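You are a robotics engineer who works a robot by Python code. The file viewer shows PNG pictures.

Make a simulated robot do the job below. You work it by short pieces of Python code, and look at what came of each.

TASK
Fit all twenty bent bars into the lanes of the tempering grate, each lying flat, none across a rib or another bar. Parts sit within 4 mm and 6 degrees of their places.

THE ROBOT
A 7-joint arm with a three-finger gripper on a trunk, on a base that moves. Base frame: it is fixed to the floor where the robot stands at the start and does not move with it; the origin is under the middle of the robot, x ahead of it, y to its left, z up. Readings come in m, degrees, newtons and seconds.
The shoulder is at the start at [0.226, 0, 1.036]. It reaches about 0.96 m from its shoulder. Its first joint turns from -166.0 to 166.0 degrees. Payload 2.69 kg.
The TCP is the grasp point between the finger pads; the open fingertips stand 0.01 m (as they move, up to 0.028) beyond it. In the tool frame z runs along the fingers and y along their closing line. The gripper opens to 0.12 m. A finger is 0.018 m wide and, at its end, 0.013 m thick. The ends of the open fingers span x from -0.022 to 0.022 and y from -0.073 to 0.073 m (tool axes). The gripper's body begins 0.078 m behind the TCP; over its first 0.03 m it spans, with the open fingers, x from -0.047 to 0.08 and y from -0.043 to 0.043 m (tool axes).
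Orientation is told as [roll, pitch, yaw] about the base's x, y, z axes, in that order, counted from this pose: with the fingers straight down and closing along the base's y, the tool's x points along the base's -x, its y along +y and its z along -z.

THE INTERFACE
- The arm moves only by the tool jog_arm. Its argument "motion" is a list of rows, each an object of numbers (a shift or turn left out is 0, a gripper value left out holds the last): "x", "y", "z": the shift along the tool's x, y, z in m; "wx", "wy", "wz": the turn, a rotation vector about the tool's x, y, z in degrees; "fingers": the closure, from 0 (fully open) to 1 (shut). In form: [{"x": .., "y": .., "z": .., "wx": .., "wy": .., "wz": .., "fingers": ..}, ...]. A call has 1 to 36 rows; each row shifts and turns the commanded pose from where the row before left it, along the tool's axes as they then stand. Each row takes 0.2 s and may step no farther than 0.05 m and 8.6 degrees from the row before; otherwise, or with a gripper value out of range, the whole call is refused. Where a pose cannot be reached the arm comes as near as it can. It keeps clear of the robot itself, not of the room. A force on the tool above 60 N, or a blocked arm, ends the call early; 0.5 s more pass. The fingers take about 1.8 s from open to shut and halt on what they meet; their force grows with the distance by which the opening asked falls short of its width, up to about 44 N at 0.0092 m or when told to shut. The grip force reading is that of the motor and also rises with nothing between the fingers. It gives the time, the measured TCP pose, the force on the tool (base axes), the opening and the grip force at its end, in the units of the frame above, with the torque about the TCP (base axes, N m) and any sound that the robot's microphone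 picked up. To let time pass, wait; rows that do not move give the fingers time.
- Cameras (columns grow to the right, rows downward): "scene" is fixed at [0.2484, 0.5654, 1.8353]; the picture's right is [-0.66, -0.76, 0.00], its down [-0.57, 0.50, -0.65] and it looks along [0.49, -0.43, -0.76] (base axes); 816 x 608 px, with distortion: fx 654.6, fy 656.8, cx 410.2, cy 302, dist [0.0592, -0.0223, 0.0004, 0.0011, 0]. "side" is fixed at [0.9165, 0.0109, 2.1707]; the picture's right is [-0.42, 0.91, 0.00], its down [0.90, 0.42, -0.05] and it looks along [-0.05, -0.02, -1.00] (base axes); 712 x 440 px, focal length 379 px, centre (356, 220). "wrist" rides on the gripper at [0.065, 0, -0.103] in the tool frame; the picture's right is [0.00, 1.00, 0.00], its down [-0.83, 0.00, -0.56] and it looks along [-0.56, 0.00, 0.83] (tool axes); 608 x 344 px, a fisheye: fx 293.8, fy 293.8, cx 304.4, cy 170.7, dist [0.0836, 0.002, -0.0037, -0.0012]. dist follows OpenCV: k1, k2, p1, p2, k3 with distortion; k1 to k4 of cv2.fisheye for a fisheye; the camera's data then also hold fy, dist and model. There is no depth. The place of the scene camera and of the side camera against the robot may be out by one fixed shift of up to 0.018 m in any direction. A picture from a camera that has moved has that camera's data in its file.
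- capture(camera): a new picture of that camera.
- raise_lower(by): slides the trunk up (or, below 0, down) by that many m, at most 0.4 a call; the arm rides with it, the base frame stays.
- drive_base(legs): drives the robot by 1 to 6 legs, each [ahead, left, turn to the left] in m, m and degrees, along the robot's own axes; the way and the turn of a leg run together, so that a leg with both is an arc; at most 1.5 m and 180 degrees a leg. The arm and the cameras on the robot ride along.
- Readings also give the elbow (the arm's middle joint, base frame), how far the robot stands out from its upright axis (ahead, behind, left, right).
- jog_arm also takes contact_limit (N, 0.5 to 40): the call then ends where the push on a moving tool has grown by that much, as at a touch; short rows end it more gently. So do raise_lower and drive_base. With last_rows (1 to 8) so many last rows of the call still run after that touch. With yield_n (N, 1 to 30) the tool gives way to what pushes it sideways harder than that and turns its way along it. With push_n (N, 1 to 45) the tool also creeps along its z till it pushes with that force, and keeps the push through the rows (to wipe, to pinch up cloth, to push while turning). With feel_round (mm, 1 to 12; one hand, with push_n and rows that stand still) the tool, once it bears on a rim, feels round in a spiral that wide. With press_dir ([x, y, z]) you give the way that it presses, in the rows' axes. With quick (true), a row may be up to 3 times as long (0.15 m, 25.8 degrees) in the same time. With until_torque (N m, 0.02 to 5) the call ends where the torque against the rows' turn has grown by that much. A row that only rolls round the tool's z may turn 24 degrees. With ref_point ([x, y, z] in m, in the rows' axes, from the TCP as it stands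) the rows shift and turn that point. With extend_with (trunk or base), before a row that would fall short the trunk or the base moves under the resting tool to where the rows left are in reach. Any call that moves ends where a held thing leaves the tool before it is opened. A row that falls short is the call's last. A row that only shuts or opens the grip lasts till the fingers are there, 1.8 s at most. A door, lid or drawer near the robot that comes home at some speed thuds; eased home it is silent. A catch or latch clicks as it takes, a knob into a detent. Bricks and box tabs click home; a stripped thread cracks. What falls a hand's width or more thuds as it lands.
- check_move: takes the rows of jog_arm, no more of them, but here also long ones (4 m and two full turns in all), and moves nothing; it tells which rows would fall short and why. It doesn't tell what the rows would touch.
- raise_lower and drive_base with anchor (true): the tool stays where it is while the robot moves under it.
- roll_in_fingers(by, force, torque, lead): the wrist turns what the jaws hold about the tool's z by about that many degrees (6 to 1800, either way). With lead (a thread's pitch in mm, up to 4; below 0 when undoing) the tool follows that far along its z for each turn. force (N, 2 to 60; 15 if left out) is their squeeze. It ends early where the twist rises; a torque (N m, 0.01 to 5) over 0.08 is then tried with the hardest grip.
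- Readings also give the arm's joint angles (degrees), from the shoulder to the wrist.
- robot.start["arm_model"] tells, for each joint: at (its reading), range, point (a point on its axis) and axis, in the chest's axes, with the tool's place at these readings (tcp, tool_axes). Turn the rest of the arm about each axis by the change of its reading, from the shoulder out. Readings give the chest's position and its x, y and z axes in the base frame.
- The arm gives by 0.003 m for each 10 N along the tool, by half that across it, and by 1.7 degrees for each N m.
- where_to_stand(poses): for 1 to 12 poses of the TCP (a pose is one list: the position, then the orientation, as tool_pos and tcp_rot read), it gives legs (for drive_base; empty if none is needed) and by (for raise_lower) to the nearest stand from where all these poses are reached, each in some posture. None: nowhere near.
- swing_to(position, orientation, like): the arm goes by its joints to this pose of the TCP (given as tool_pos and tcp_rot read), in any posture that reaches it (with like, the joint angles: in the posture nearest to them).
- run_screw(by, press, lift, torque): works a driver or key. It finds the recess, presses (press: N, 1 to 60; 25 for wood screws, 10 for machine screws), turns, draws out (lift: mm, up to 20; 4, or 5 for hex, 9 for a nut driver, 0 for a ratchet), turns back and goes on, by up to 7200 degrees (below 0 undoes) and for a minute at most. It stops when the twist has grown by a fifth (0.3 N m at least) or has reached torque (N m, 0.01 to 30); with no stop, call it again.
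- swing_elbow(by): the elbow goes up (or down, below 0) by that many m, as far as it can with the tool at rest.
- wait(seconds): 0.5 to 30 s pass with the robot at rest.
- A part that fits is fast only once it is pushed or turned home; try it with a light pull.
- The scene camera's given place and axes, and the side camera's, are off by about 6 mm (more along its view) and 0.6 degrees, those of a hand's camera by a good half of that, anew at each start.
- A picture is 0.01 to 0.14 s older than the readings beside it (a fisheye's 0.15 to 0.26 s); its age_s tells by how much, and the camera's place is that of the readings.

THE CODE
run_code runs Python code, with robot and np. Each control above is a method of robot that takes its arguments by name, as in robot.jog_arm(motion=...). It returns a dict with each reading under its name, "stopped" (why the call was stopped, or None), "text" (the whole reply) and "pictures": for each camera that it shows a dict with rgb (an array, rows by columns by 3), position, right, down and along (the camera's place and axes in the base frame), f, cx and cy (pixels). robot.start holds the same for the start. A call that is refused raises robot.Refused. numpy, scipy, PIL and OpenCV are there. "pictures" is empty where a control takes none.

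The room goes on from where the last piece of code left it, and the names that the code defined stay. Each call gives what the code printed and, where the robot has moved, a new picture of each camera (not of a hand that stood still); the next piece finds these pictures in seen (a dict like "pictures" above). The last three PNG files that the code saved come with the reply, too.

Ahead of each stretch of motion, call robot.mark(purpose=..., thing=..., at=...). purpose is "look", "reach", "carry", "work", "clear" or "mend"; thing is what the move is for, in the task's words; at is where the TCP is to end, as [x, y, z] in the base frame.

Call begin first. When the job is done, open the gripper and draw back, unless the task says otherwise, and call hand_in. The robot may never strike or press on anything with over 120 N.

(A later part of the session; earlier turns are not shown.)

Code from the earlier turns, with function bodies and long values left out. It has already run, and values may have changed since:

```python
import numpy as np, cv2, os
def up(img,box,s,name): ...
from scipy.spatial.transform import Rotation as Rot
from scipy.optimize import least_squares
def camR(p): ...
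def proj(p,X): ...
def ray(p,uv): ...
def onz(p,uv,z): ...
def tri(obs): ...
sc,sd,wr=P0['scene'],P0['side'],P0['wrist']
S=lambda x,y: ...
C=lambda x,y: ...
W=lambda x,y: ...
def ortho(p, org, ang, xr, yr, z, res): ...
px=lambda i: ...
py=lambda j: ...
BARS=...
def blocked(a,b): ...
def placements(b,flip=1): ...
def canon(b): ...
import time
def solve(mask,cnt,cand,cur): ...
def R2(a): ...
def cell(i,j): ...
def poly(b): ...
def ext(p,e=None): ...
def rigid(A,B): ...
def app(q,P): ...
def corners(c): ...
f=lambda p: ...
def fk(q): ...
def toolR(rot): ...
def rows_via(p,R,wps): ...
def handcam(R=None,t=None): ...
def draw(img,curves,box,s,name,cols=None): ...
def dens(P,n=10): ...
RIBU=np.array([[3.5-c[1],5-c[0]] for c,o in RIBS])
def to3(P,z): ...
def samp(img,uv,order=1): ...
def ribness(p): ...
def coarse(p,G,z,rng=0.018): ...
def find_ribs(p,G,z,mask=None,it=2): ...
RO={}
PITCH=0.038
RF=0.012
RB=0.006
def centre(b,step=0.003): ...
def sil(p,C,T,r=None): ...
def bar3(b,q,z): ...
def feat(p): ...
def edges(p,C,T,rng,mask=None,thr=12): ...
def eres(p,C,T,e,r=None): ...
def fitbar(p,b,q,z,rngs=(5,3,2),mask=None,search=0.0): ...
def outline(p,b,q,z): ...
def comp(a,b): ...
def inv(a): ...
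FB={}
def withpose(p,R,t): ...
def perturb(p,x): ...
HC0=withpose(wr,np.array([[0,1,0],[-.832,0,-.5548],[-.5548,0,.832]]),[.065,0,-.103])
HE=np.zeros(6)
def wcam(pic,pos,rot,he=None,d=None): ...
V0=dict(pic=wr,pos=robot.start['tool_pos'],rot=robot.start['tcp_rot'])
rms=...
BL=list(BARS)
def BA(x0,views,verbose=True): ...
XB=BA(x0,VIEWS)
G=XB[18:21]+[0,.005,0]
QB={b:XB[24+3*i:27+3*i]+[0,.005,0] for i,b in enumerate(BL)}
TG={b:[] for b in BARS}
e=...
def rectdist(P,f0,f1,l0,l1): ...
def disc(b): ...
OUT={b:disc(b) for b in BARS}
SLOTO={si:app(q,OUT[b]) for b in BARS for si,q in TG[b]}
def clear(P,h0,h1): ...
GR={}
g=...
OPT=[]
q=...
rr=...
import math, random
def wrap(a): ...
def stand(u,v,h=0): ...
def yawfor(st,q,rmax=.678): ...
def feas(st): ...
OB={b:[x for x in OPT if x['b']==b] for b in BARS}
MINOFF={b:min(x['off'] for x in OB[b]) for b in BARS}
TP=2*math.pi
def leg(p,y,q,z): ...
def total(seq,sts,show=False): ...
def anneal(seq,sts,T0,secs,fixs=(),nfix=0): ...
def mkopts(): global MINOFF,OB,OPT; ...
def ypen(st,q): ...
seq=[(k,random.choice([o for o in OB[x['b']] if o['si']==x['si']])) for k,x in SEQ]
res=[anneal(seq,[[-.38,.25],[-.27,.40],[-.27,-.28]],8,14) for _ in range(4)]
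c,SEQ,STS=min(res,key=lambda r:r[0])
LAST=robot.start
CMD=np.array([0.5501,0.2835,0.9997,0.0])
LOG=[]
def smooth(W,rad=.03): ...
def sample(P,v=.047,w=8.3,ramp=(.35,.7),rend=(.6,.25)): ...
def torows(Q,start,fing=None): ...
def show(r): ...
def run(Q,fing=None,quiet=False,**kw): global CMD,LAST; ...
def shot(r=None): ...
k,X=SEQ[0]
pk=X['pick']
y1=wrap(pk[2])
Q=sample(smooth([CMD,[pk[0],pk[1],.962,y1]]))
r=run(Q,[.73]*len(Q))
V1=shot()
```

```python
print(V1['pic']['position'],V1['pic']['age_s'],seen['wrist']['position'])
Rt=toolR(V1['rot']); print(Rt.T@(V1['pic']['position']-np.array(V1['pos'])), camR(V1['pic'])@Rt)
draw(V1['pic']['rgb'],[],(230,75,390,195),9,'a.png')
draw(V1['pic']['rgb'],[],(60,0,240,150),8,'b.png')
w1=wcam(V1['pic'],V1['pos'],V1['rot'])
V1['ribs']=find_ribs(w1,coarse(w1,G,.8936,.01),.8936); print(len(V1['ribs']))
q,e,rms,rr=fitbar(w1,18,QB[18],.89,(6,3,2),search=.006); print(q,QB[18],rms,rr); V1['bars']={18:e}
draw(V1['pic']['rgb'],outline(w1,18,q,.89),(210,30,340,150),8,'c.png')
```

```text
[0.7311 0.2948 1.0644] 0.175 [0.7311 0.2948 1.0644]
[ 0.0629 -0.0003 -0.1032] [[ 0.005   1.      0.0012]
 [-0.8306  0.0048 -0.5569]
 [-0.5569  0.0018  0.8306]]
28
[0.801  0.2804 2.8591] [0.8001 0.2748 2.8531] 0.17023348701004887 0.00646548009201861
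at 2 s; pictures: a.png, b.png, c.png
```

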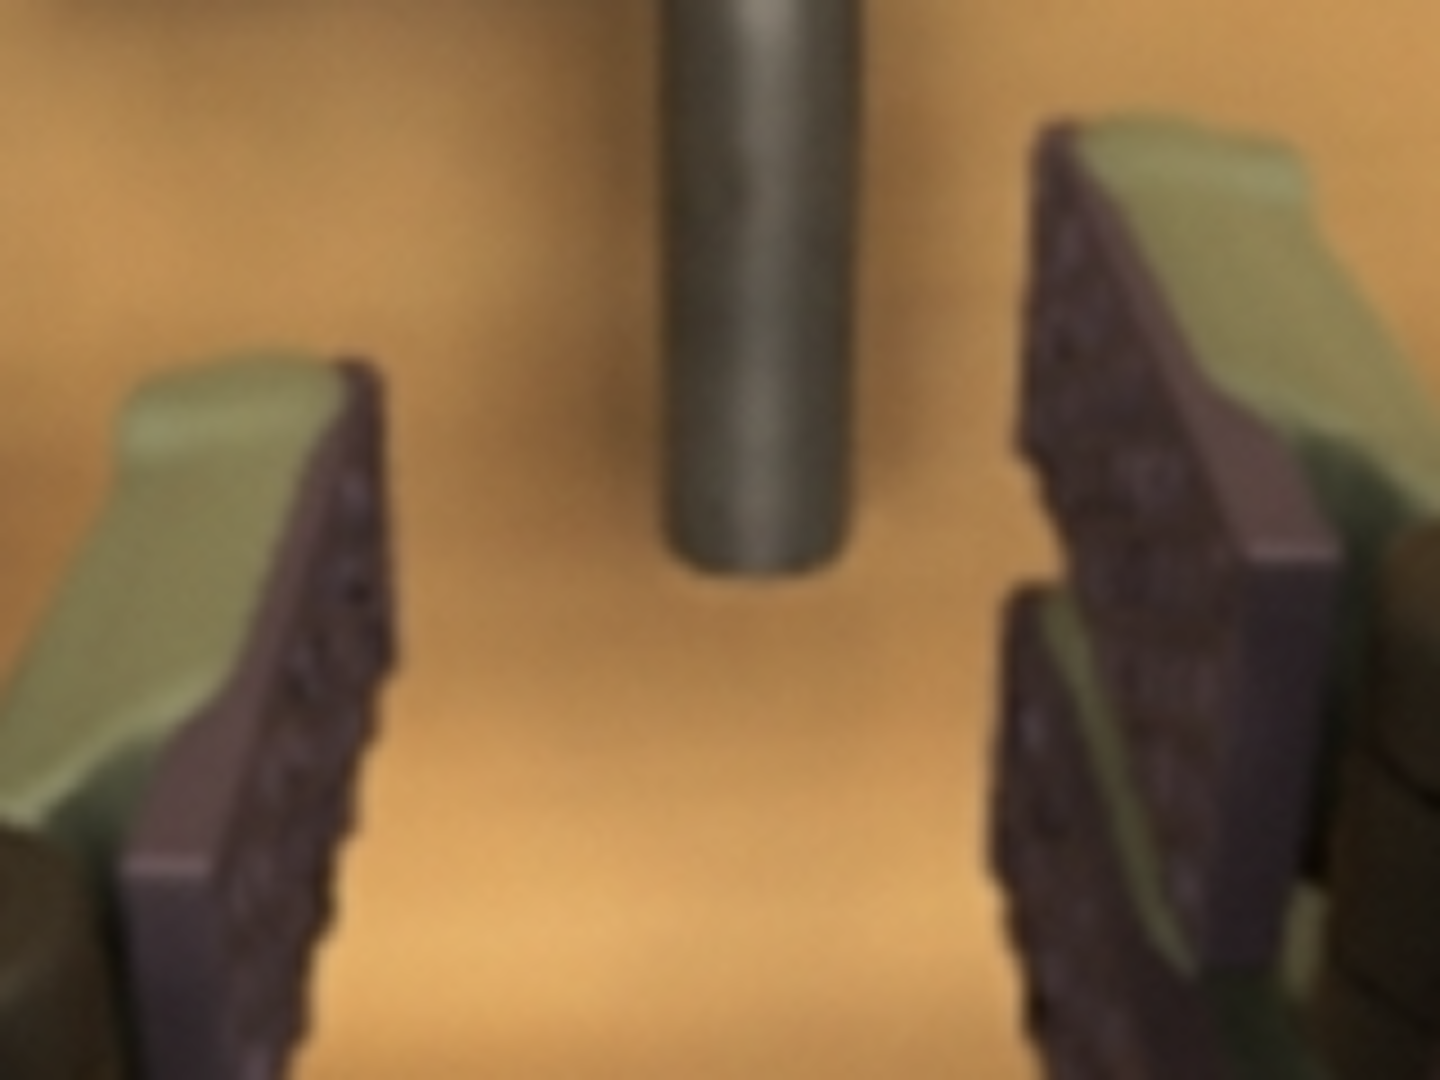

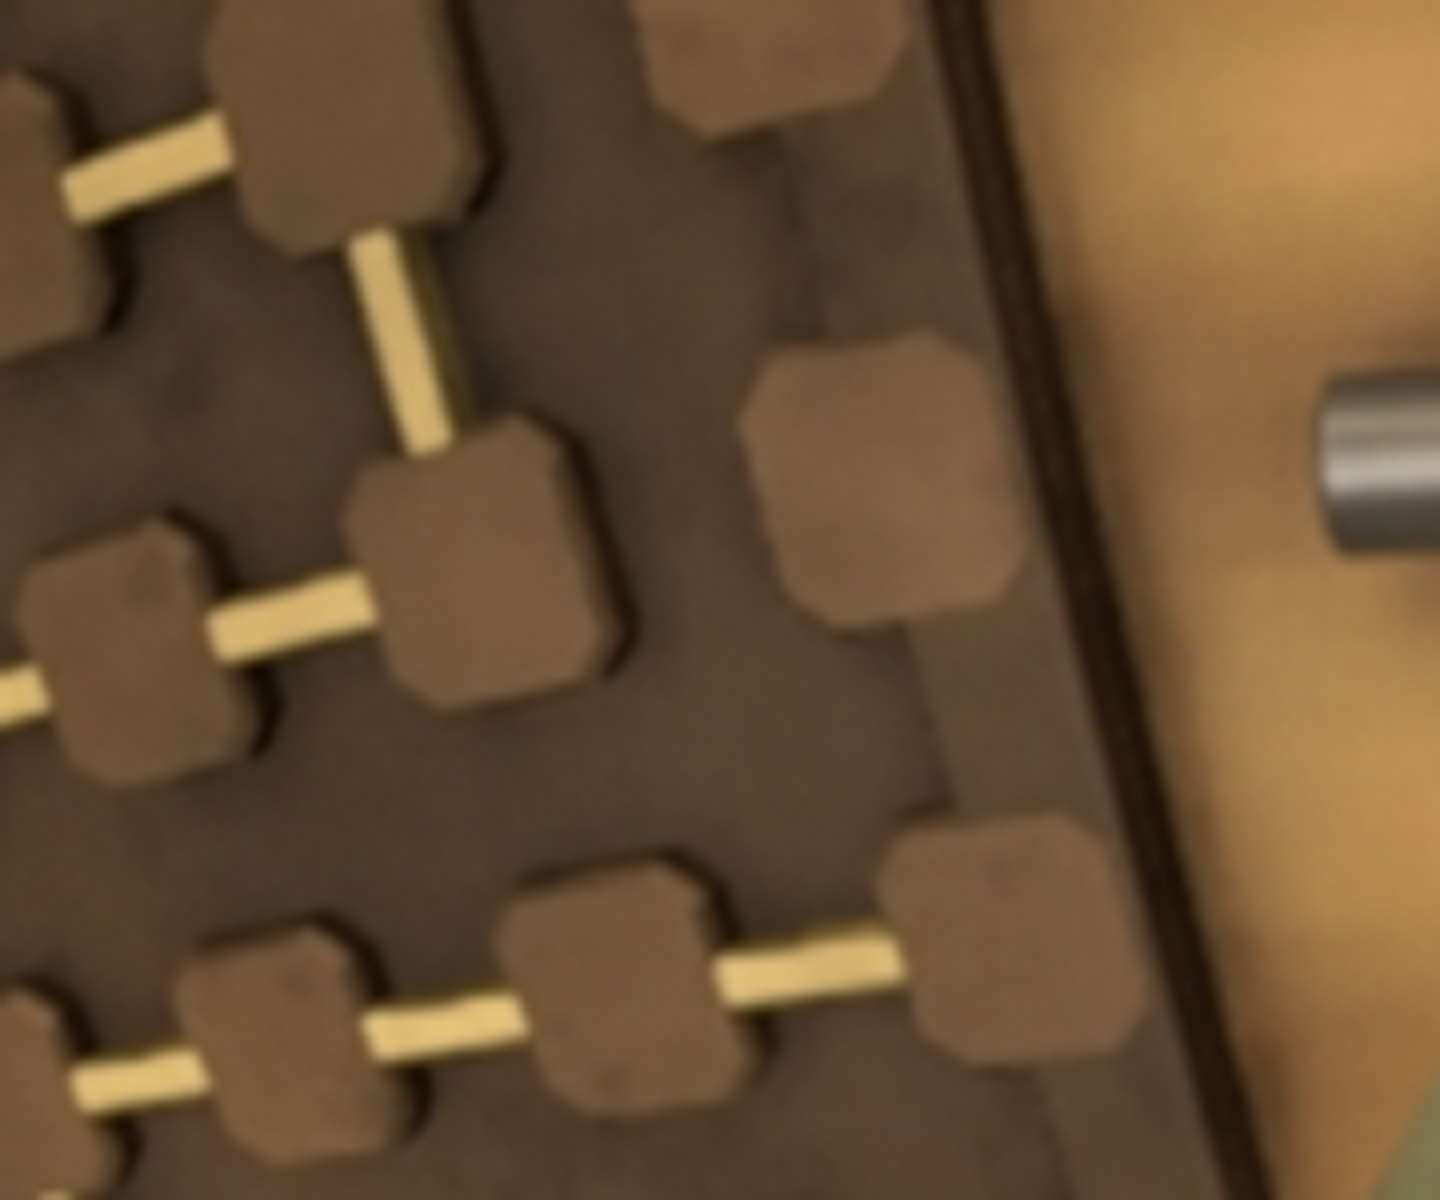

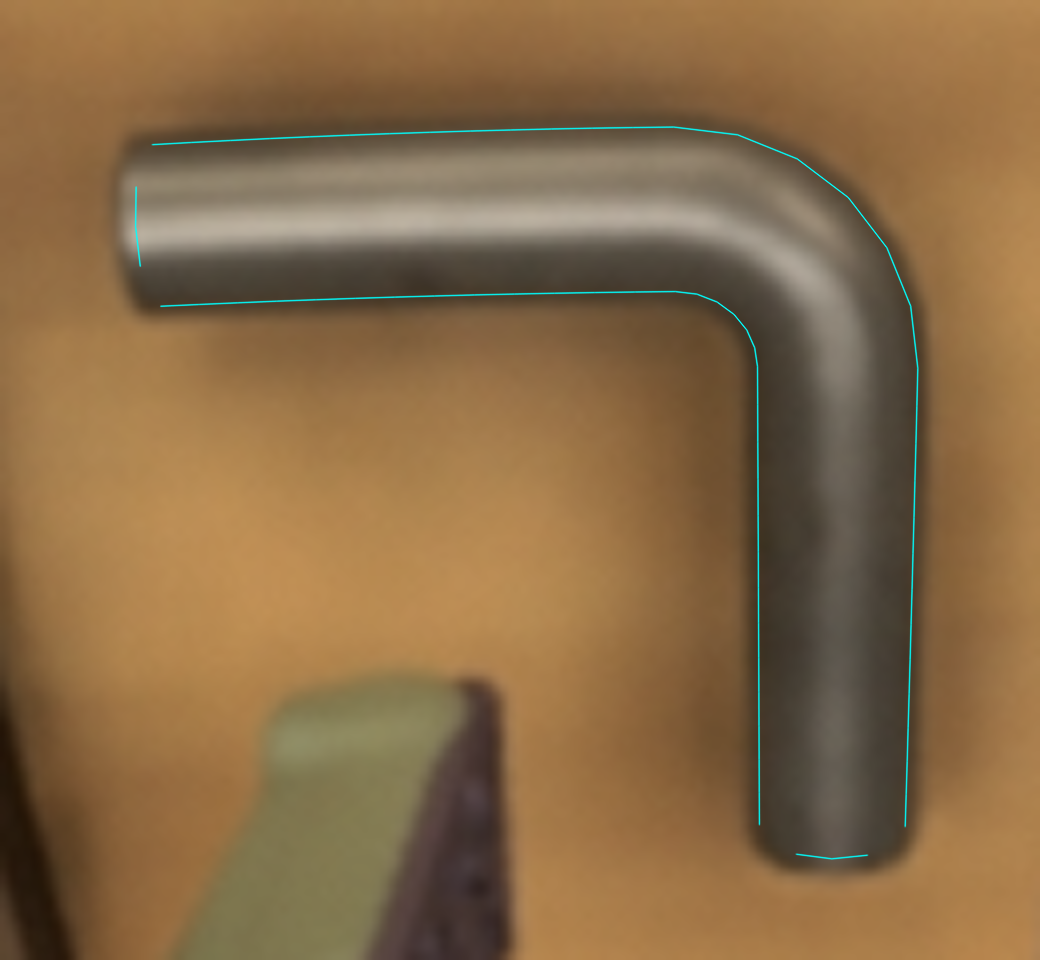

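```python
RB=.0065; EXT=.0137
Z9=lambda x,y:(230+(x+.5)/9-.5,75+(y+.5)/9-.5)
PADS=[((.009,-1),Z9(383,360)),((-.009,-1),Z9(399,668)),((.022,1),Z9(1036,120)),((.004,1),Z9(1016,452)),((-.004,1),Z9(1004,583)),((-.022,1),Z9(984,862))]
def padres(x):
    h=perturb(HC0,np.append(x[:3],x[5:8])); return np.concatenate([proj(h,[a,s*x[4],x[3]])-uv for (a,s),uv in PADS]+[x[:3]/.003*.4,x[5:8]/.005*.4,[(x[4]-.01615)/.0005*.4]])
r=least_squares(padres,[0,0,0,.027,.016,0,0,0]); print(r.x,r.fun.round(2))
V0['pos']=[0.5501,0.2835,0.9997]; V0['rot']=[0,0,0]; V1['pos']=CMD[:3].copy(); V1['rot']=[0,0,np.degrees(CMD[3])]
for b in BARS:
    for nm,p_ in(('side',sd),('scene',sc)):
        q,e,rms,rr=fitbar(p_,b,FB[nm,b][0],0.889,(2,2)); FB[nm,b]=(q,e)
w0=wcam(wr,V0['pos'],V0['rot']); w1=wcam(V1['pic'],V1['pos'],V1['rot'])
for b in(17,18,20): V0['bars'][b]=fitbar(w0,b,QB[b],0.89,(4,3,2),search=.008)[1]
V1['bars'][18]=fitbar(w1,18,QB[18],.89,(6,3,2),search=.006)[1]
def rob(r,c=2): return np.sign(r)*np.sqrt(2*c*c*(np.sqrt(1+(r/c)**2)-1))
from scipy.sparse import lil_matrix
def BA(x0,views,verbose=True):
    def unpack(x): return x[0:6],x[6:12],x[12:18],x[18:21],x[21],x[22],x[23],x[24:84].reshape(20,3),x[84],x[85:].reshape(-1,6)
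    def ribres(p,o,G,z,pit):
        ks=list(o)
        if not ks: return np.zeros(0)
        return (proj(p,to3(app(G,RIBU[ks]*pit),z))-np.array([o[k] for k in ks])).ravel()
    CT={b:centre(b) for b in BL}
    def b3(b,q,z,pit): c,t=CT[b]; return to3(app(q,c*pit/PITCH),z),to3(t@R2(q[2]).T,0)
    x0=np.concatenate([x0,np.zeros(85+6*len(views)-len(x0))]); I=lambda a,b:list(range(a,b)); blocks=[]
    def pri(x):
        a,s,he,G,zr,zb,pit,Q,zt,D=unpack(x); h=perturb(HC0,he)
        return np.concatenate([a[:3]/.009,a[3:]/.008,s[:3]/.009,s[3:]/.008,he[:3]/.0025,he[3:]/.005,[(pit-.038)/.0003,(zr-zb-.0035)/.003,(zt-.027)/.001],(D/[.0007,.0007,.0007,.002,.002,.002]).ravel()]+[(proj(h,[a_,s_*.01615,zt])-uv)/.7 for (a_,s_),uv in PADS])
    blocks.append(('pri',pri,I(0,18)+[21,22,23]+I(84,len(x0))))
    for nm,p_,o,sg in(('scene',sc,0,1.5),('side',sd,6,1.)):
        blocks.append((nm+'r',lambda x,p_=p_,o=o,nm=nm:rob(ribres(perturb(p_,x[o:o+6]),RO[nm],x[18:21],x[21],x[23])/.25),I(o,o+6)+I(18,24)))
        for i,b in enumerate(BL):
            blocks.append((nm+'b',lambda x,p_=p_,o=o,nm=nm,i=i,b=b,sg=sg:rob(eres(perturb(p_,x[o:o+6]),*b3(b,x[24+3*i:27+3*i],x[22],x[23]),FB[nm,b][1])/.4)*.4/sg,I(o,o+6)+[22,23]+I(24+3*i,27+3*i)))
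    for k,v in enumerate(views):
        W=lambda x,v=v,k=k:wcam(v['pic'],v['pos'],v['rot'],x[12:18],x[85+6*k:91+6*k]); J=I(12,18)+I(85+6*k,91+6*k)
        if v.get('ribs'): blocks.append((f'w{k}r',lambda x,v=v,W=W:rob(ribres(W(x),v['ribs'],x[18:21],x[21],x[23])/.35),J+I(18,24)))
        for b,e in v.get('bars',{}).items():
            i=BL.index(b); blocks.append((f'w{k}b',lambda x,W=W,i=i,b=b,e=e:rob(eres(W(x),*b3(b,x[24+3*i:27+3*i],x[22],x[23]),e)/.4)*.4/2,J+[22,23]+I(24+3*i,27+3*i)))
    x=x0.copy()
    for it in range(5):
        H=np.zeros((len(x),len(x))); g=np.zeros(len(x)); st={}
        for nm,f,J in blocks:
            r0=f(x); Jm=np.zeros((len(r0),len(J)))
            for c,j in enumerate(J):
                y=x.copy(); y[j]+=1e-6; Jm[:,c]=(f(y)-r0)/1e-6
            H[np.ix_(J,J)]+=Jm.T@Jm; g[J]+=Jm.T@r0; st.setdefault(nm,[]).extend(r0)
        x-=np.linalg.solve(H,g)
    a,s,he,G,zr,zb,pit,Q,zt,D=unpack(x); sg=np.sqrt(np.diag(np.linalg.inv(H)))
    if verbose:
        print('scene',a,'side',s); print('he',he,sg[12:18]); print('G',G,sg[18:21],'zr,zb,pit',x[21:24]*1e3,sg[21:24]*1e3,'tip',zt,sg[84]); print(D*1e3)
        print({k:round(float(np.sqrt(np.mean(np.square(v)))),2) for k,v in st.items()})
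    return x
VIEWS=[V0,V1]
t0=time.time(); XB=BA(np.append(XB[:84],.027),VIEWS); print(time.time()-t0)
```

```text
[-0.0029 -0.0015  0.      0.0231  0.0164 -0.0002 -0.0011  0.    ] [-0.09  0.16  0.13 -0.26  0.    0.01 -0.17 -0.22  0.11  0.23  0.02  0.1  -0.39 -0.19  0.   -0.01 -0.09  0.    0.22]
scene [-0.0049  0.0128  0.0113 -0.0083  0.002   0.0025] side [ 0.0064  0.0125  0.0183  0.0001 -0.0069 -0.0011]
he [-0.0033 -0.001   0.0045  0.0038 -0.0015 -0.001 ] [0.0004 0.0003 0.0012 0.0015 0.0016 0.0027]
G [ 0.7811 -0.0187 -0.1887] [0.0011 0.0011 0.0027] zr,zb,pit [888.1737 883.8681  38.6111] [1.4263 1.4473 0.1146] tip 0.026636653783270726 0.0009290569130079882
[[-1.1758  0.174   0.5935  0.9159 -0.9461 -1.7208]
 [ 1.183  -0.3103 -0.7619 -1.1658  1.2956  2.047 ]]
{'pri': 0.89, 'scener': 0.46, 'sceneb': 0.28, 'sider': 0.39, 'sideb': 0.29, 'w0r': 0.43, 'w0b': 0.22, 'w1r': 0.54, 'w1b': 0.15}
3.0097789764404297
at 2 s; pictures: none, as the robot has not moved
```

```python
Z26=lambda x,y:((x+.5)/2.6-.5,(y+.5)/2.6-.5)
def onx(h,uv,x): d=ray(h,uv)[0]; return h['position']+d*(x-h['position'][0])/d[0]
for hz in(0,.0045):
    h=perturb(HC0,np.array([-.003,-.0013,hz,.001,-.001,0]))
    for nm,uv,x in[('knuckle2 32',Z26(1062,362),.0235),('knuckle2 120',Z26(1452,455),.0235),('base2',Z26(1330,848),.026),('knuckle1 32',Z26(563,457),.0105),('knuckle1 120',Z26(192,540),.0105),
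      ('tip1 120',(70+487/5-.4,90+222/5-.4),.009),('tip1b 120',(70+533/5-.4,90+397/5-.4),-.009),('tip2 120',(410+222/5-.4,90+88/5-.4),.022),('tip2d',(410+112/5-.4,90+508/5-.4),-.022),('tip1 32',PADS[0][1],.009),('tip2 32',PADS[2][1],.022),('tip2d 32',PADS[5][1],-.022),('padtop2 32',Z9(1245,553),.022),('padtop1 32',Z9(210,860),.009)]:
        print(hz,nm,(onx(h,uv,x)*1e3).round(1))
```

```text
0 knuckle2 32 [ 23.5  29.1 -28.6]
0 knuckle2 120 [ 23.5  70.8 -47.4]
0 base2 [ 26.   27.3 -87.8]
0 knuckle1 32 [ 10.5 -29.1 -28.7]
0 knuckle1 120 [ 10.5 -72.4 -46.3]
0 tip1 120 [  9.  -60.6   4.7]
0 tip1b 120 [ -9.  -60.5   4.6]
0 tip2 120 [22.  59.7  3.6]
0 tip2d [-22.   60.8   4.8]
0 tip1 32 [  9.  -16.4  23. ]
0 tip2 32 [22.  16.4 22.8]
0 tip2d 32 [-22.   16.4  23.1]
0 padtop2 32 [ 22.   17.9 -24.2]
0 padtop1 32 [  9.  -18.3 -23.4]
0.0045 knuckle2 32 [ 23.5  29.1 -24.1]
0.0045 knuckle2 120 [ 23.5  70.8 -42.9]
0.0045 base2 [ 26.   27.3 -83.3]
0.0045 knuckle1 32 [ 10.5 -29.1 -24.2]
0.0045 knuckle1 120 [ 10.5 -72.4 -41.8]
0.0045 tip1 120 [  9.  -60.6   9.2]
0.0045 tip1b 120 [ -9.  -60.5   9.1]
0.0045 tip2 120 [22.  59.7  8.1]
0.0045 tip2d [-22.   60.8   9.3]
0.0045 tip1 32 [  9.  -16.4  27.5]
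0.0045 tip2 32 [22.  16.4 27.3]
0.0045 tip2d 32 [-22.   16.4  27.6]
0.0045 padtop2 32 [ 22.   17.9 -19.7]
0.0045 padtop1 32 [  9.  -18.3 -18.9]
at 2 s; pictures: none, as the robot has not moved
```

```python
import inspect
_BA=BA
def tipz(op): return .028-(.0592-np.sqrt(.0592**2-(op/2-.0143)**2))
def BA(x0,views,verbose=True):
    def unpack(x): return x[0:6],x[6:12],x[12:18],x[18:21],x[21],x[22],x[23],x[24:84].reshape(20,3),x[84],x[85:].reshape(-1,6)
    def ribres(p,o,G,z,pit):
        ks=list(o)
        return (proj(p,to3(app(G,RIBU[ks]*pit),z))-np.array([o[k] for k in ks])).ravel()
    CT={b:centre(b) for b in BL}
    def b3(b,q,z,pit): c,t=CT[b]; return to3(app(q,c*pit/PITCH),z),to3(t@R2(q[2]).T,0)
    x0=np.concatenate([x0,np.zeros(max(0,85+6*len(views)-len(x0)))])[:85+6*len(views)]; I=lambda a,b:list(range(a,b)); blocks=[]
    def pri(x):
        a,s,he,G,zr,zb,pit,Q,zt,D=unpack(x); h=perturb(HC0,he)
        return np.concatenate([a[:3]/.012,a[3:]/.008,s[:3]/.012,s[3:]/.008,he[:3]/.003,he[3:]/.005,[(pit-.0385)/.001,(zr-zb-.0035)/.003,(zt-.028)/.0003],(D/[.0007,.0007,.0007,.002,.002,.002]).ravel()]+[(proj(h,[a_,s_*.01615,zt])-uv)/.5 for (a_,s_),uv in PADS])
    blocks.append(('pri',pri,I(0,18)+[21,22,23]+I(84,len(x0))))
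    for nm,p_,o,sg in(('scene',sc,0,1.5),('side',sd,6,1.)):
        blocks.append((nm+'r',lambda x,p_=p_,o=o,nm=nm:rob(ribres(perturb(p_,x[o:o+6]),RO[nm],x[18:21],x[21],x[23])/.25),I(o,o+6)+I(18,24)))
        for i,b in enumerate(BL):
            blocks.append((nm+'b',lambda x,p_=p_,o=o,nm=nm,i=i,b=b,sg=sg:rob(eres(perturb(p_,x[o:o+6]),*b3(b,x[24+3*i:27+3*i],x[22],x[23]),FB[nm,b][1])/.4)*.4/sg,I(o,o+6)+[22,23]+I(24+3*i,27+3*i)))
    for k,v in enumerate(views):
        W=lambda x,v=v,k=k:wcam(v['pic'],v['pos'],v['rot'],x[12:18],x[85+6*k:91+6*k]); J=I(12,18)+I(85+6*k,91+6*k)
        if v.get('ribs'): blocks.append((f'w{k}r',lambda x,v=v,W=W:rob(ribres(W(x),v['ribs'],x[18:21],x[21],x[23])/.35),J+I(18,24)))
        for b,e in v.get('bars',{}).items():
            i=BL.index(b); blocks.append((f'w{k}b',lambda x,W=W,i=i,b=b,e=e:rob(eres(W(x),*b3(b,x[24+3*i:27+3*i],x[22],x[23]),e)/.4)*.4/2,J+[22,23]+I(24+3*i,27+3*i)))
    x=x0.copy()
    for it in range(5):
        H=np.zeros((len(x),len(x))); g=np.zeros(len(x)); st={}
        for nm,f,J in blocks:
            r0=f(x); Jm=np.zeros((len(r0),len(J)))
            for c,j in enumerate(J):
                y=x.copy(); y[j]+=1e-6; Jm[:,c]=(f(y)-r0)/1e-6
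            H[np.ix_(J,J)]+=Jm.T@Jm; g[J]+=Jm.T@r0; st.setdefault(nm,[]).extend(r0)
        x-=np.linalg.solve(H,g)
    a,s,he,G,zr,zb,pit,Q,zt,D=unpack(x); sg=np.sqrt(np.diag(np.linalg.inv(H)))
    if verbose:
        print('he',(he*1e3).round(2),(sg[12:18]*1e3).round(2)); print('G',G,sg[18:21],'zr,zb,pit',x[21:24]*1e3,sg[21:24]*1e3,'tip',round(zt,4)); print((D*1e3).round(1))
        print({k:round(float(np.sqrt(np.mean(np.square(v)))),2) for k,v in st.items()})
    return x
def adopt(x):
    global HE,G,ZR,ZB,QB
    HE=x[12:18].copy(); G=x[18:21].copy(); ZR=x[21]; ZB=x[22]; QB={b:x[24+3*i:27+3*i].copy() for i,b in enumerate(BL)}
XB=BA(XB,VIEWS); adopt(XB)
PITCH=XB[23]; XB=BA(XB,VIEWS,False); adopt(XB)
w1=wcam(V1['pic'],V1['pos'],V1['rot'])
d1=XB[91:97]
q,e,rms,rr=fitbar(w1,18,QB[18],ZB+.0005,(6,3,2)); print(q,rms,rr)
g=X['g'].copy(); g[0]=PITCH-.031; pk=comp(q,g); zg=ZB-RB+.0025+.028; print(pk,CMD,zg)
tgt=np.array([pk[0],pk[1],zg+.0005,CMD[3]+wrap(pk[2]-CMD[3])])
Q=sample(smooth([CMD,[tgt[0],tgt[1],zg+.025,tgt[3]],tgt],.01),v=.022,ramp=(.6,),rend=(.6,.3,.12))
robot.mark(purpose='reach',thing='bent bar (small L)',at=tgt[:3].tolist())
r=run(Q); V2=shot(); V2['pos']=CMD[:3].copy(); V2['rot']=[0,0,np.degrees(CMD[3])]
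```

```text
he [-3.37 -1.02  6.    3.82 -1.58 -0.72] [0.35 0.27 0.68 1.53 1.63 2.52]
G [ 0.7819 -0.0203 -0.1888] [0.0011 0.0012 0.0025] zr,zb,pit [885.7392 881.4072  38.8093] [1.0887 1.1158 0.1305] tip 0.028
[[-1.7  0.2  0.7  0.7 -0.8 -1.9]
 [ 1.7 -0.3 -0.8 -1.1  1.2  2.3]]
{'pri': 0.92, 'scener': 0.46, 'sceneb': 0.27, 'sider': 0.39, 'sideb': 0.28, 'w0r': 0.42, 'w0b': 0.22, 'w1r': 0.54, 'w1b': 0.17}
Traceback (most recent call last):
  File "code21", line 44, in <module>
    PITCH=XB[23]; XB=BA(XB,VIEWS,False); adopt(XB)
                     ~~^^^^^^^^^^^^^^^^
  File "code21", line 30, in BA
    r0=f(x); Jm=np.zeros((len(r0),len(J)))
  File "code21", line 20, in <lambda>
    blocks.append((nm+'b',lambda x,p_=p_,o=o,nm=nm,i=i,b=b,sg=sg:rob(eres(perturb(p_,x[o:o+6]),*b3(b,x[24+3*i:27+3*i],x[22],x[23]),FB[nm,b][1])/.4)*.4/sg,I(o,o+6)+[22,23]+I(24+3*i,27+3*i)))
                                                                     ~~~~^^^^^^^^^^^^^^^^^^^^^^^^^^^^^^^^^^^^^^^^^^^^^^^^^^^^^^^^^^^^^^^^^^^^^^
  File "code10", line 40, in eres
    E,_=sil(p,C,T,r); return ((proj(p,E)-e[0])*e[1]).sum(1)[e[2]]
                               ~~~~~~~~~^~~~~
ValueError: operands could not be broadcast together with shapes (124,2) (118,2)
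at 2 s; pictures: none, as the robot has not moved
```

```python
def refit_all():
    for b in BARS:
        for nm,p_,o in(('side',sd,0),('scene',sc,0)):
            pp=perturb(p_,XB[0:6] if nm=='scene' else XB[6:12]); feat(pp)
            q,e,rms,rr=fitbar(pp,b,QB[b],ZB,(2,2)); FB[nm,b]=(q,e)
    for v in VIEWS:
        w=wcam(v['pic'],v['pos'],v['rot'])
        for b in list(v.get('bars',{})): v['bars'][b]=fitbar(w,b,QB[b],ZB,(5,3,2),mask=v.get('mask'))[1]
refit_all(); XB=BA(XB,VIEWS); adopt(XB)
w1=wcam(V1['pic'],V1['pos'],V1['rot'])
q,e,rms,rr=fitbar(w1,18,QB[18],ZB+.0008,(6,3,2)); print(q,rms,rr)
g=X['g'].copy(); g[0]=PITCH-.031; pk=comp(q,g); zc=ZB-RB+.028+.0008; print(pk,CMD,zc)
tgt=np.array([pk[0],pk[1],zc+.005,CMD[3]+wrap(pk[2]-CMD[3])])
Q=list(sample(smooth([CMD,[tgt[0],tgt[1],zc+.03,tgt[3]],tgt],.01),v=.01,ramp=(),rend=(.4,)))
Q+=[tgt-[0,0,.0008*k,0] for k in range(1,13)]
robot.mark(purpose='reach',thing='bent bar (small L)',at=[tgt[0],tgt[1],zc])
r=run(Q,contact_limit=2.5); print(r['text']); V2=shot()
```

```text
he [-3.37 -1.01  6.01  3.87 -1.58 -0.71] [0.35 0.27 0.68 1.53 1.62 2.52]
G [ 0.7821 -0.0206 -0.1888] [0.0011 0.0012 0.0025] zr,zb,pit [885.5777 881.296   38.8448] [1.0873 1.1134 0.13  ] tip 0.028
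[[-1.8  0.2  0.7  0.7 -0.7 -2. ]
 [ 1.8 -0.3 -0.8 -1.1  1.1  2.3]]
{'pri': 0.94, 'scener': 0.45, 'sceneb': 0.27, 'sider': 0.39, 'sideb': 0.28, 'w0r': 0.42, 'w0b': 0.22, 'w1r': 0.54, 'w1b': 0.15}
[0.8076 0.2772 2.8585] 0.17716335974181696 0.0066655207742298056
[0.8001 0.2794 6.    ] [ 0.7934  0.2768  0.962  -0.2885] 0.9035960052220388
t 5.2 stop stopped in row 9: the force on the tool changed by as much as was asked; the commanded pose now lies on the row's line, as far along as the tool got pos [0.7992, 0.2806, 0.9081] rot [0.0, 0.0, -16.4] F [-0.2, 0.3, -0.1] op 0.0323 0.2 q [6.3, 98.6, -85.4, 64.0, 95.6, -98.0, 74.8] elb z 1.0942 tr 0.001
   meas-cmd mm [-0.9  1.2  9.1] -0.18
time_s: 5.2
tool_pos: [0.7992, 0.2806, 0.9081]
tcp_rot: [0.0, 0.0, -16.4]
force: [-0.2, 0.3, -0.1]
torque: [0.05, -0.02, -0.01]
opening: 0.0323
gripper_force: 0.2
joint angles: [6.3, 98.6, -85.4, 64.0, 95.6, -98.0, 74.8]
elbow: [0.5841, -0.0055, 1.0942]
joints allow a turn about the tool's z of: [100.0, -240.0]
trunk travel left (down, up): [-0.612, 0.001]
robot x, y, heading: [-0.0013, -0.0026, -0.2]
stands out: [0.85, 0.306, 0.331, 0.306]
chest position: [0.1254, 0.0009, 1.0346]
chest axes: [[1.0, 0.0, 0.0], [0.0, 1.0, 0.0], [0.0, 0.0, 1.0]]
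stopped in row 9: the force on the tool changed by as much as was asked; the commanded pose now lies on the row's line, as far along as the tool got
at 5 s; pictures: scene, wrist, side
```

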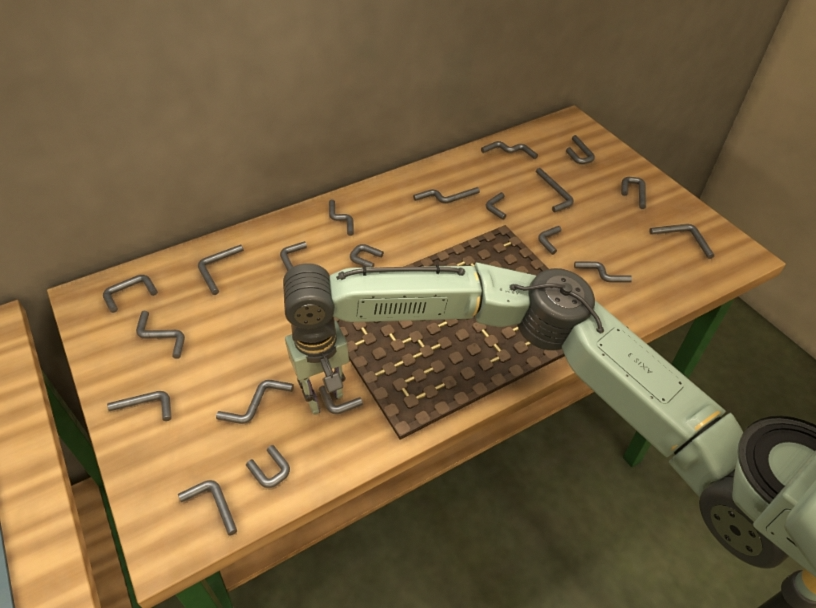

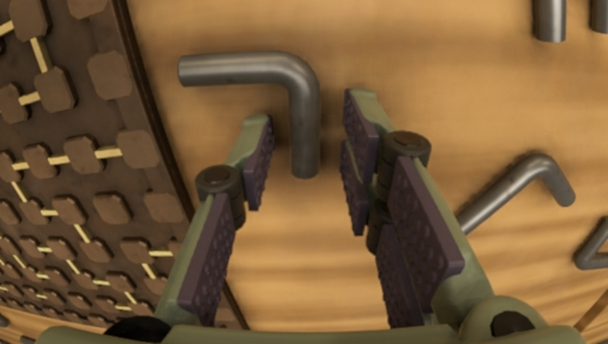

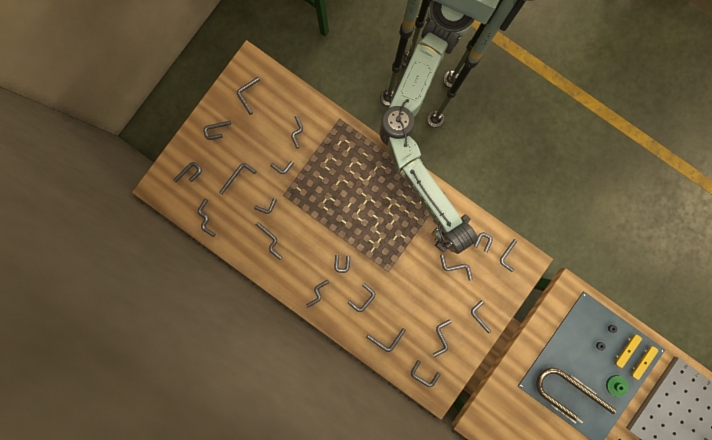

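```python
print(len(Q)-12,[round(q[2],4) for q in Q[:10]], V2['pic']['position'])
def pnp(v,w,free=(0,1,2,3,4,5),sig=(.01,.01,.01,.01,.01,.01)):
    for it in range(2):
        o=find_ribs(w,G,ZR) if it else find_ribs(w,coarse(w,G,ZR,.008),ZR); ks=list(o); U=np.array([o[k] for k in ks]); Xw=to3(app(G,RIBU[ks]*PITCH),ZR)
        r=least_squares(lambda x:np.concatenate([rob((proj(perturb(w,x),Xw)-U).ravel()/.3),x/np.array(sig)]),np.zeros(6),x_scale=1e-3); w=perturb(w,r.x)
    return w,o,np.sqrt(np.mean(r.fun[:-6]**2))*.3
V2['pos']=np.array([pk[0],pk[1],.9078]); V2['rot']=[0,0,np.degrees(tgt[3])]
for v in(V0,V1,V2):
    w=wcam(v['pic'],v['pos'],v['rot']); w2,o,rms=pnp(v,w); v['ribs']=o
    print(len(o),round(rms,2),(w2['position']-w['position'])*1e3,Rot.from_matrix(camR(w2).T@camR(w)).as_rotvec()*1e3,'h/pitch',(w2['position'][2]-ZR)/PITCH)
    for z in(ZB-.002,ZB,ZB+.002,ZB+.004):
        print('   ',round(z-ZR,4),fitbar(w2,18,QB[18],z,(6,3,2))[::2],fitbar(w2,18,QB[18],z,(6,3,2))[3])
draw(V2['pic']['rgb'],[],(160,30,400,210),6,'a.png')
draw(V2['pic']['rgb'],list(V2['ribs'].values()),(0,0,240,330),4,'b.png')
```

```text
7 [np.float64(0.9538), np.float64(0.9456), np.float64(0.9373), np.float64(0.9289), np.float64(0.9205), np.float64(0.912), np.float64(0.9086), np.float64(0.9078), np.float64(0.907), np.float64(0.9062)] [0.7378 0.2989 1.0112]
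31 0.14 [-1.5165  0.0381 -0.2109] [-0.4586 -1.3836 -2.11  ] h/pitch 5.434414726919599
    -0.0063 (array([0.8111, 0.2763, 2.8581]), np.float64(0.48442039305797896)) 0.006577423431243252
    -0.0043 (array([0.8084, 0.2763, 2.8583]), np.float64(0.5200490583064088)) 0.0065229575680181145
    -0.0023 (array([0.8057, 0.2762, 2.8575]), np.float64(0.5221176333996734)) 0.006504534567547811
    -0.0003 (array([0.8029, 0.2763, 2.8631]), np.float64(0.5809692548309323)) 0.006423179012308736
28 0.18 [ 2.3793 -0.4079 -1.1987] [-2.5235  2.9601  1.8619] h/pitch 4.437546308389564
    -0.0063 (array([0.8098, 0.2764, 2.8608]), np.float64(0.23528899988845248)) 0.006724485982129341
    -0.0043 (array([0.8094, 0.2765, 2.8609]), np.float64(0.1903738710239362)) 0.006643261236179057
    -0.0023 (array([0.809 , 0.2766, 2.8611]), np.float64(0.33751117396628955)) 0.006576156334378833
    -0.0003 (array([0.8085, 0.2766, 2.8628]), np.float64(0.29510228991934606)) 0.006514461839547295
18 0.25 [ 3.3348  0.9979 -0.9946] [-1.5999 -0.8056 -3.705 ] h/pitch 3.0462329350220583
    -0.0063 (array([0.8101, 0.2763, 2.8605]), np.float64(0.3684186970652655)) 0.00684348776926086
    -0.0043 (array([0.8097, 0.2765, 2.8593]), np.float64(0.32880277966025423)) 0.006750661303548413
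    -0.0023 (array([0.8091, 0.2767, 2.8612]), np.float64(0.4961372820491252)) 0.006674141224896123
    -0.0003 (array([0.8087, 0.2769, 2.8604]), np.float64(0.3617481134516987)) 0.006601682845331901
at 5 s; pictures: a.png, b.png
```

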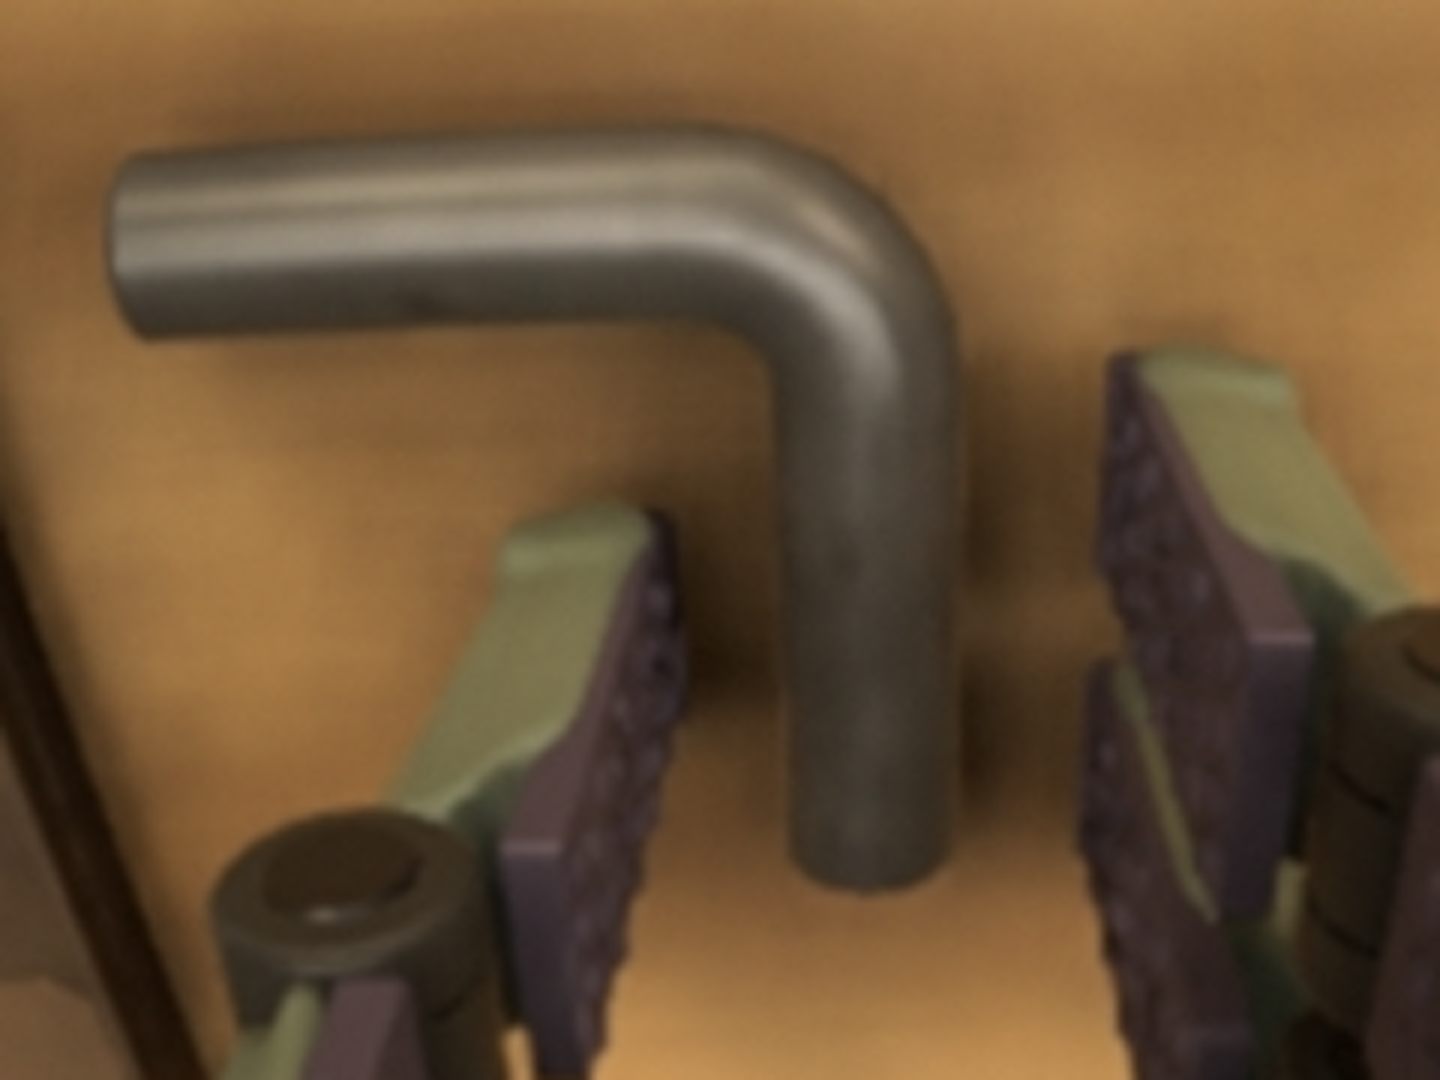

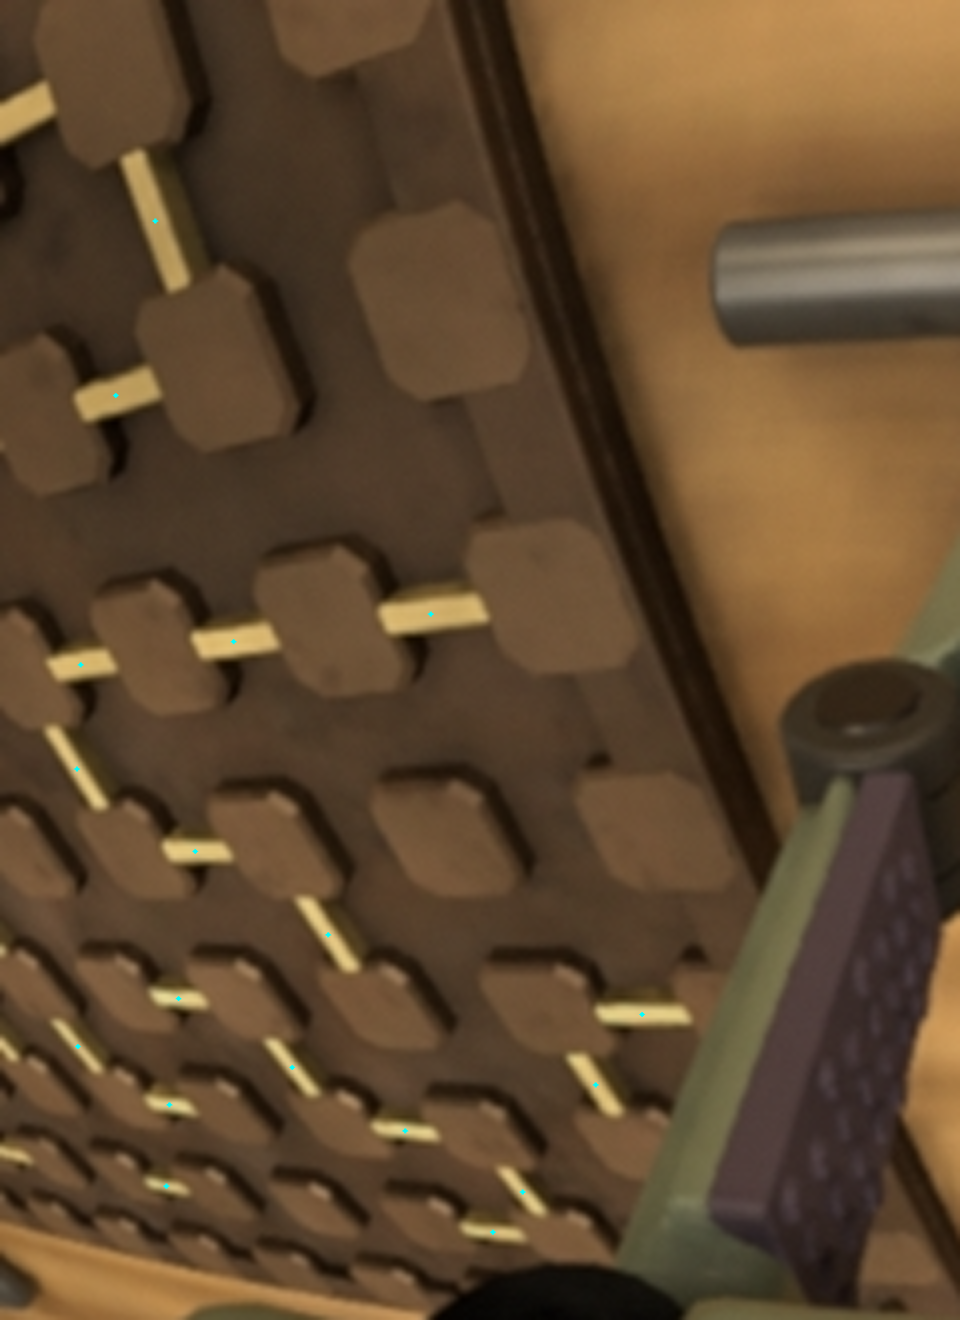

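```python
def BA(x0,views,verbose=True):
    def unpack(x): return x[0:6],x[6:12],x[12:18],x[18:21],x[21],x[22],x[23],x[24:84].reshape(20,3),x[84],x[85:].reshape(-1,6)
    def ribres(p,o,G,z,pit):
        ks=list(o)
        return (proj(p,to3(app(G,RIBU[ks]*pit),z))-np.array([o[k] for k in ks])).ravel()
    CT={b:centre(b) for b in BL}
    def b3(b,q,z,pit): c,t=CT[b]; return to3(app(q,c*pit/PITCH),z),to3(t@R2(q[2]).T,0)
    x0=np.concatenate([x0,np.zeros(max(0,85+6*len(views)-len(x0)))])[:85+6*len(views)]; I=lambda a,b:list(range(a,b)); blocks=[]
    def pri(x):
        a,s,he,G,zr,zb,pit,Q,zt,D=unpack(x); h=perturb(HC0,he)
        return np.concatenate([a[:3]/.012,a[3:]/.008,s[:3]/.012,s[3:]/.008,he[:3]/.004,he[3:]/.005,[(pit-.0382)/.001,(zr-zb-.0035)/.003,(zt-.028)/.0005,(zb-RB+.028-.9073)/.0007],(D/[.0007,.0007,.0007,.002,.002,.002]).ravel()]+[(proj(h,[a_,s_*.01615,zt])-uv)/.5 for (a_,s_),uv in PADS])
    blocks.append(('pri',pri,I(0,18)+[21,22,23]+I(84,len(x0))))
    for nm,p_,o,sg in(('scene',sc,0,1.5),('side',sd,6,1.)):
        blocks.append((nm+'r',lambda x,p_=p_,o=o,nm=nm:rob(ribres(perturb(p_,x[o:o+6]),RO[nm],x[18:21],x[21],x[23])/.25),I(o,o+6)+I(18,24)))
        for i,b in enumerate(BL):
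            blocks.append((nm+'b',lambda x,p_=p_,o=o,nm=nm,i=i,b=b,sg=sg:rob(eres(perturb(p_,x[o:o+6]),*b3(b,x[24+3*i:27+3*i],x[22],x[23]),FB[nm,b][1],.0058*x[23]/.038)/.4)*.4/sg,I(o,o+6)+[22,23]+I(24+3*i,27+3*i)))
    for k,v in enumerate(views):
        W=lambda x,v=v,k=k:wcam(v['pic'],v['pos'],v['rot'],x[12:18],x[85+6*k:91+6*k]); J=I(12,18)+I(85+6*k,91+6*k)
        if v.get('ribs'): blocks.append((f'w{k}r',lambda x,v=v,W=W:rob(ribres(W(x),v['ribs'],x[18:21],x[21],x[23])/.35),J+I(18,24)))
        for b,e in v.get('bars',{}).items():
            i=BL.index(b); blocks.append((f'w{k}b',lambda x,W=W,i=i,b=b,e=e:rob(eres(W(x),*b3(b,x[24+3*i:27+3*i],x[22],x[23]),e,.0065*x[23]/.038)/.4)*.4/2,J+[22,23]+I(24+3*i,27+3*i)))
    x=x0.copy()
    for it in range(4):
        H=np.zeros((len(x),len(x))); g=np.zeros(len(x)); st={}
        for nm,f,J in blocks:
            r0=f(x); Jm=np.zeros((len(r0),len(J)))
            for c,j in enumerate(J):
                y=x.copy(); y[j]+=1e-6; Jm[:,c]=(f(y)-r0)/1e-6
            H[np.ix_(J,J)]+=Jm.T@Jm; g[J]+=Jm.T@r0; st.setdefault(nm,[]).extend(r0)
        x-=np.linalg.solve(H,g)
    a,s,he,G,zr,zb,pit,Q,zt,D=unpack(x); sg=np.sqrt(np.diag(np.linalg.inv(H)))
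    if verbose:
        print('he',(he*1e3).round(2),(sg[12:18]*1e3).round(2)); print('G',G,sg[18:21],'zr,zb,pit',x[21:24]*1e3,sg[21:24]*1e3,'tip',round(zt,4)); print((D*1e3).round(1))
        print({k:round(float(np.sqrt(np.mean(np.square(v)))),2) for k,v in st.items()})
    return x
CMD=np.array([pk[0],pk[1],.9078,tgt[3]])
V2['bars']={18:None}; VIEWS=[V0,V1,V2]; refit_all(); XB=BA(XB,VIEWS); adopt(XB)
PITCH=XB[23]; refit_all(); XB=BA(XB,VIEWS); adopt(XB); print(XB[:12])
print(comp(inv(np.array([CMD[0],CMD[1],CMD[3]])),QB[18]))
```

```text
he [-3.25 -0.94  5.7   4.21 -1.97  0.13] [0.31 0.25 0.63 1.32 1.36 2.39]
G [ 0.7785 -0.0147 -0.1888] [0.0009 0.001  0.0024] zr,zb,pit [889.5557 885.548   38.085 ] [0.6098 0.5885 0.1116] tip 0.0278
[[ 0.1  0.   0.4  1.6 -0.7 -0.5]
 [-0.5 -0.6 -0.6 -1.   2.3  2.5]
 [ 0.4  0.5  0.5 -1.1 -1.  -1.9]]
{'pri': 0.66, 'scener': 0.44, 'sceneb': 0.22, 'sider': 0.38, 'sideb': 0.23, 'w0r': 0.47, 'w0b': 0.22, 'w1r': 0.52, 'w1b': 0.09, 'w2r': 0.78, 'w2b': 0.26}
he [-3.25 -0.94  5.68  4.18 -1.96  0.1 ] [0.31 0.25 0.63 1.32 1.36 2.39]
G [ 0.7785 -0.0147 -0.1888] [0.0009 0.001  0.0024] zr,zb,pit [889.5835 885.5346  38.0804] [0.6105 0.5887 0.1117] tip 0.0278
[[ 0.1  0.   0.4  1.6 -0.8 -0.5]
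 [-0.5 -0.5 -0.6 -1.   2.3  2.5]
 [ 0.4  0.5  0.5 -1.1 -0.9 -1.9]]
{'pri': 0.65, 'scener': 0.44, 'sceneb': 0.22, 'sider': 0.38, 'sideb': 0.23, 'w0r': 0.47, 'w0b': 0.22, 'w1r': 0.53, 'w1b': 0.12, 'w2r': 0.74, 'w2b': 0.24}
[ 0.0008  0.009  -0.0012 -0.0088  0.0022  0.0021  0.0037  0.0164  0.0014 -0.0002 -0.0055 -0.0011]
[ 0.0057 -0.0009  3.1429]
at 5 s; pictures: none, as the robot has not moved
```

```python
ZG=.9095
t=CMD.copy(); t[2]=ZG; t[:2]+=R2(CMD[3])@[-.001,-.0007]
robot.mark(purpose='reach',thing='bent bar (small L)',at=t[:3].tolist())
r=run([t,t],[.80,.95]); V3=shot(); V3['pos']=CMD[:3].copy(); V3['rot']=[0,0,np.degrees(CMD[3])]
draw(V3['pic']['rgb'],[],(0,0,608,344),2.6,'a.png')
draw(V3['pic']['rgb'],[],(160,30,400,210),6,'b.png')
```

```text
t 6.1 stop None pos [0.798, 0.2797, 0.9102] rot [0.0, 0.0, -16.4] F [-0.1, -0.5, 1.2] op 0.0137 30.1 q [6.7, 98.6, -85.2, 64.7, 95.7, -98.1, 75.2] elb z 1.0924 tr 0.001
   meas-cmd mm [-1.   0.7  0.7] -0.18
at 6 s; pictures: scene, wrist, side, a.png, b.png
```

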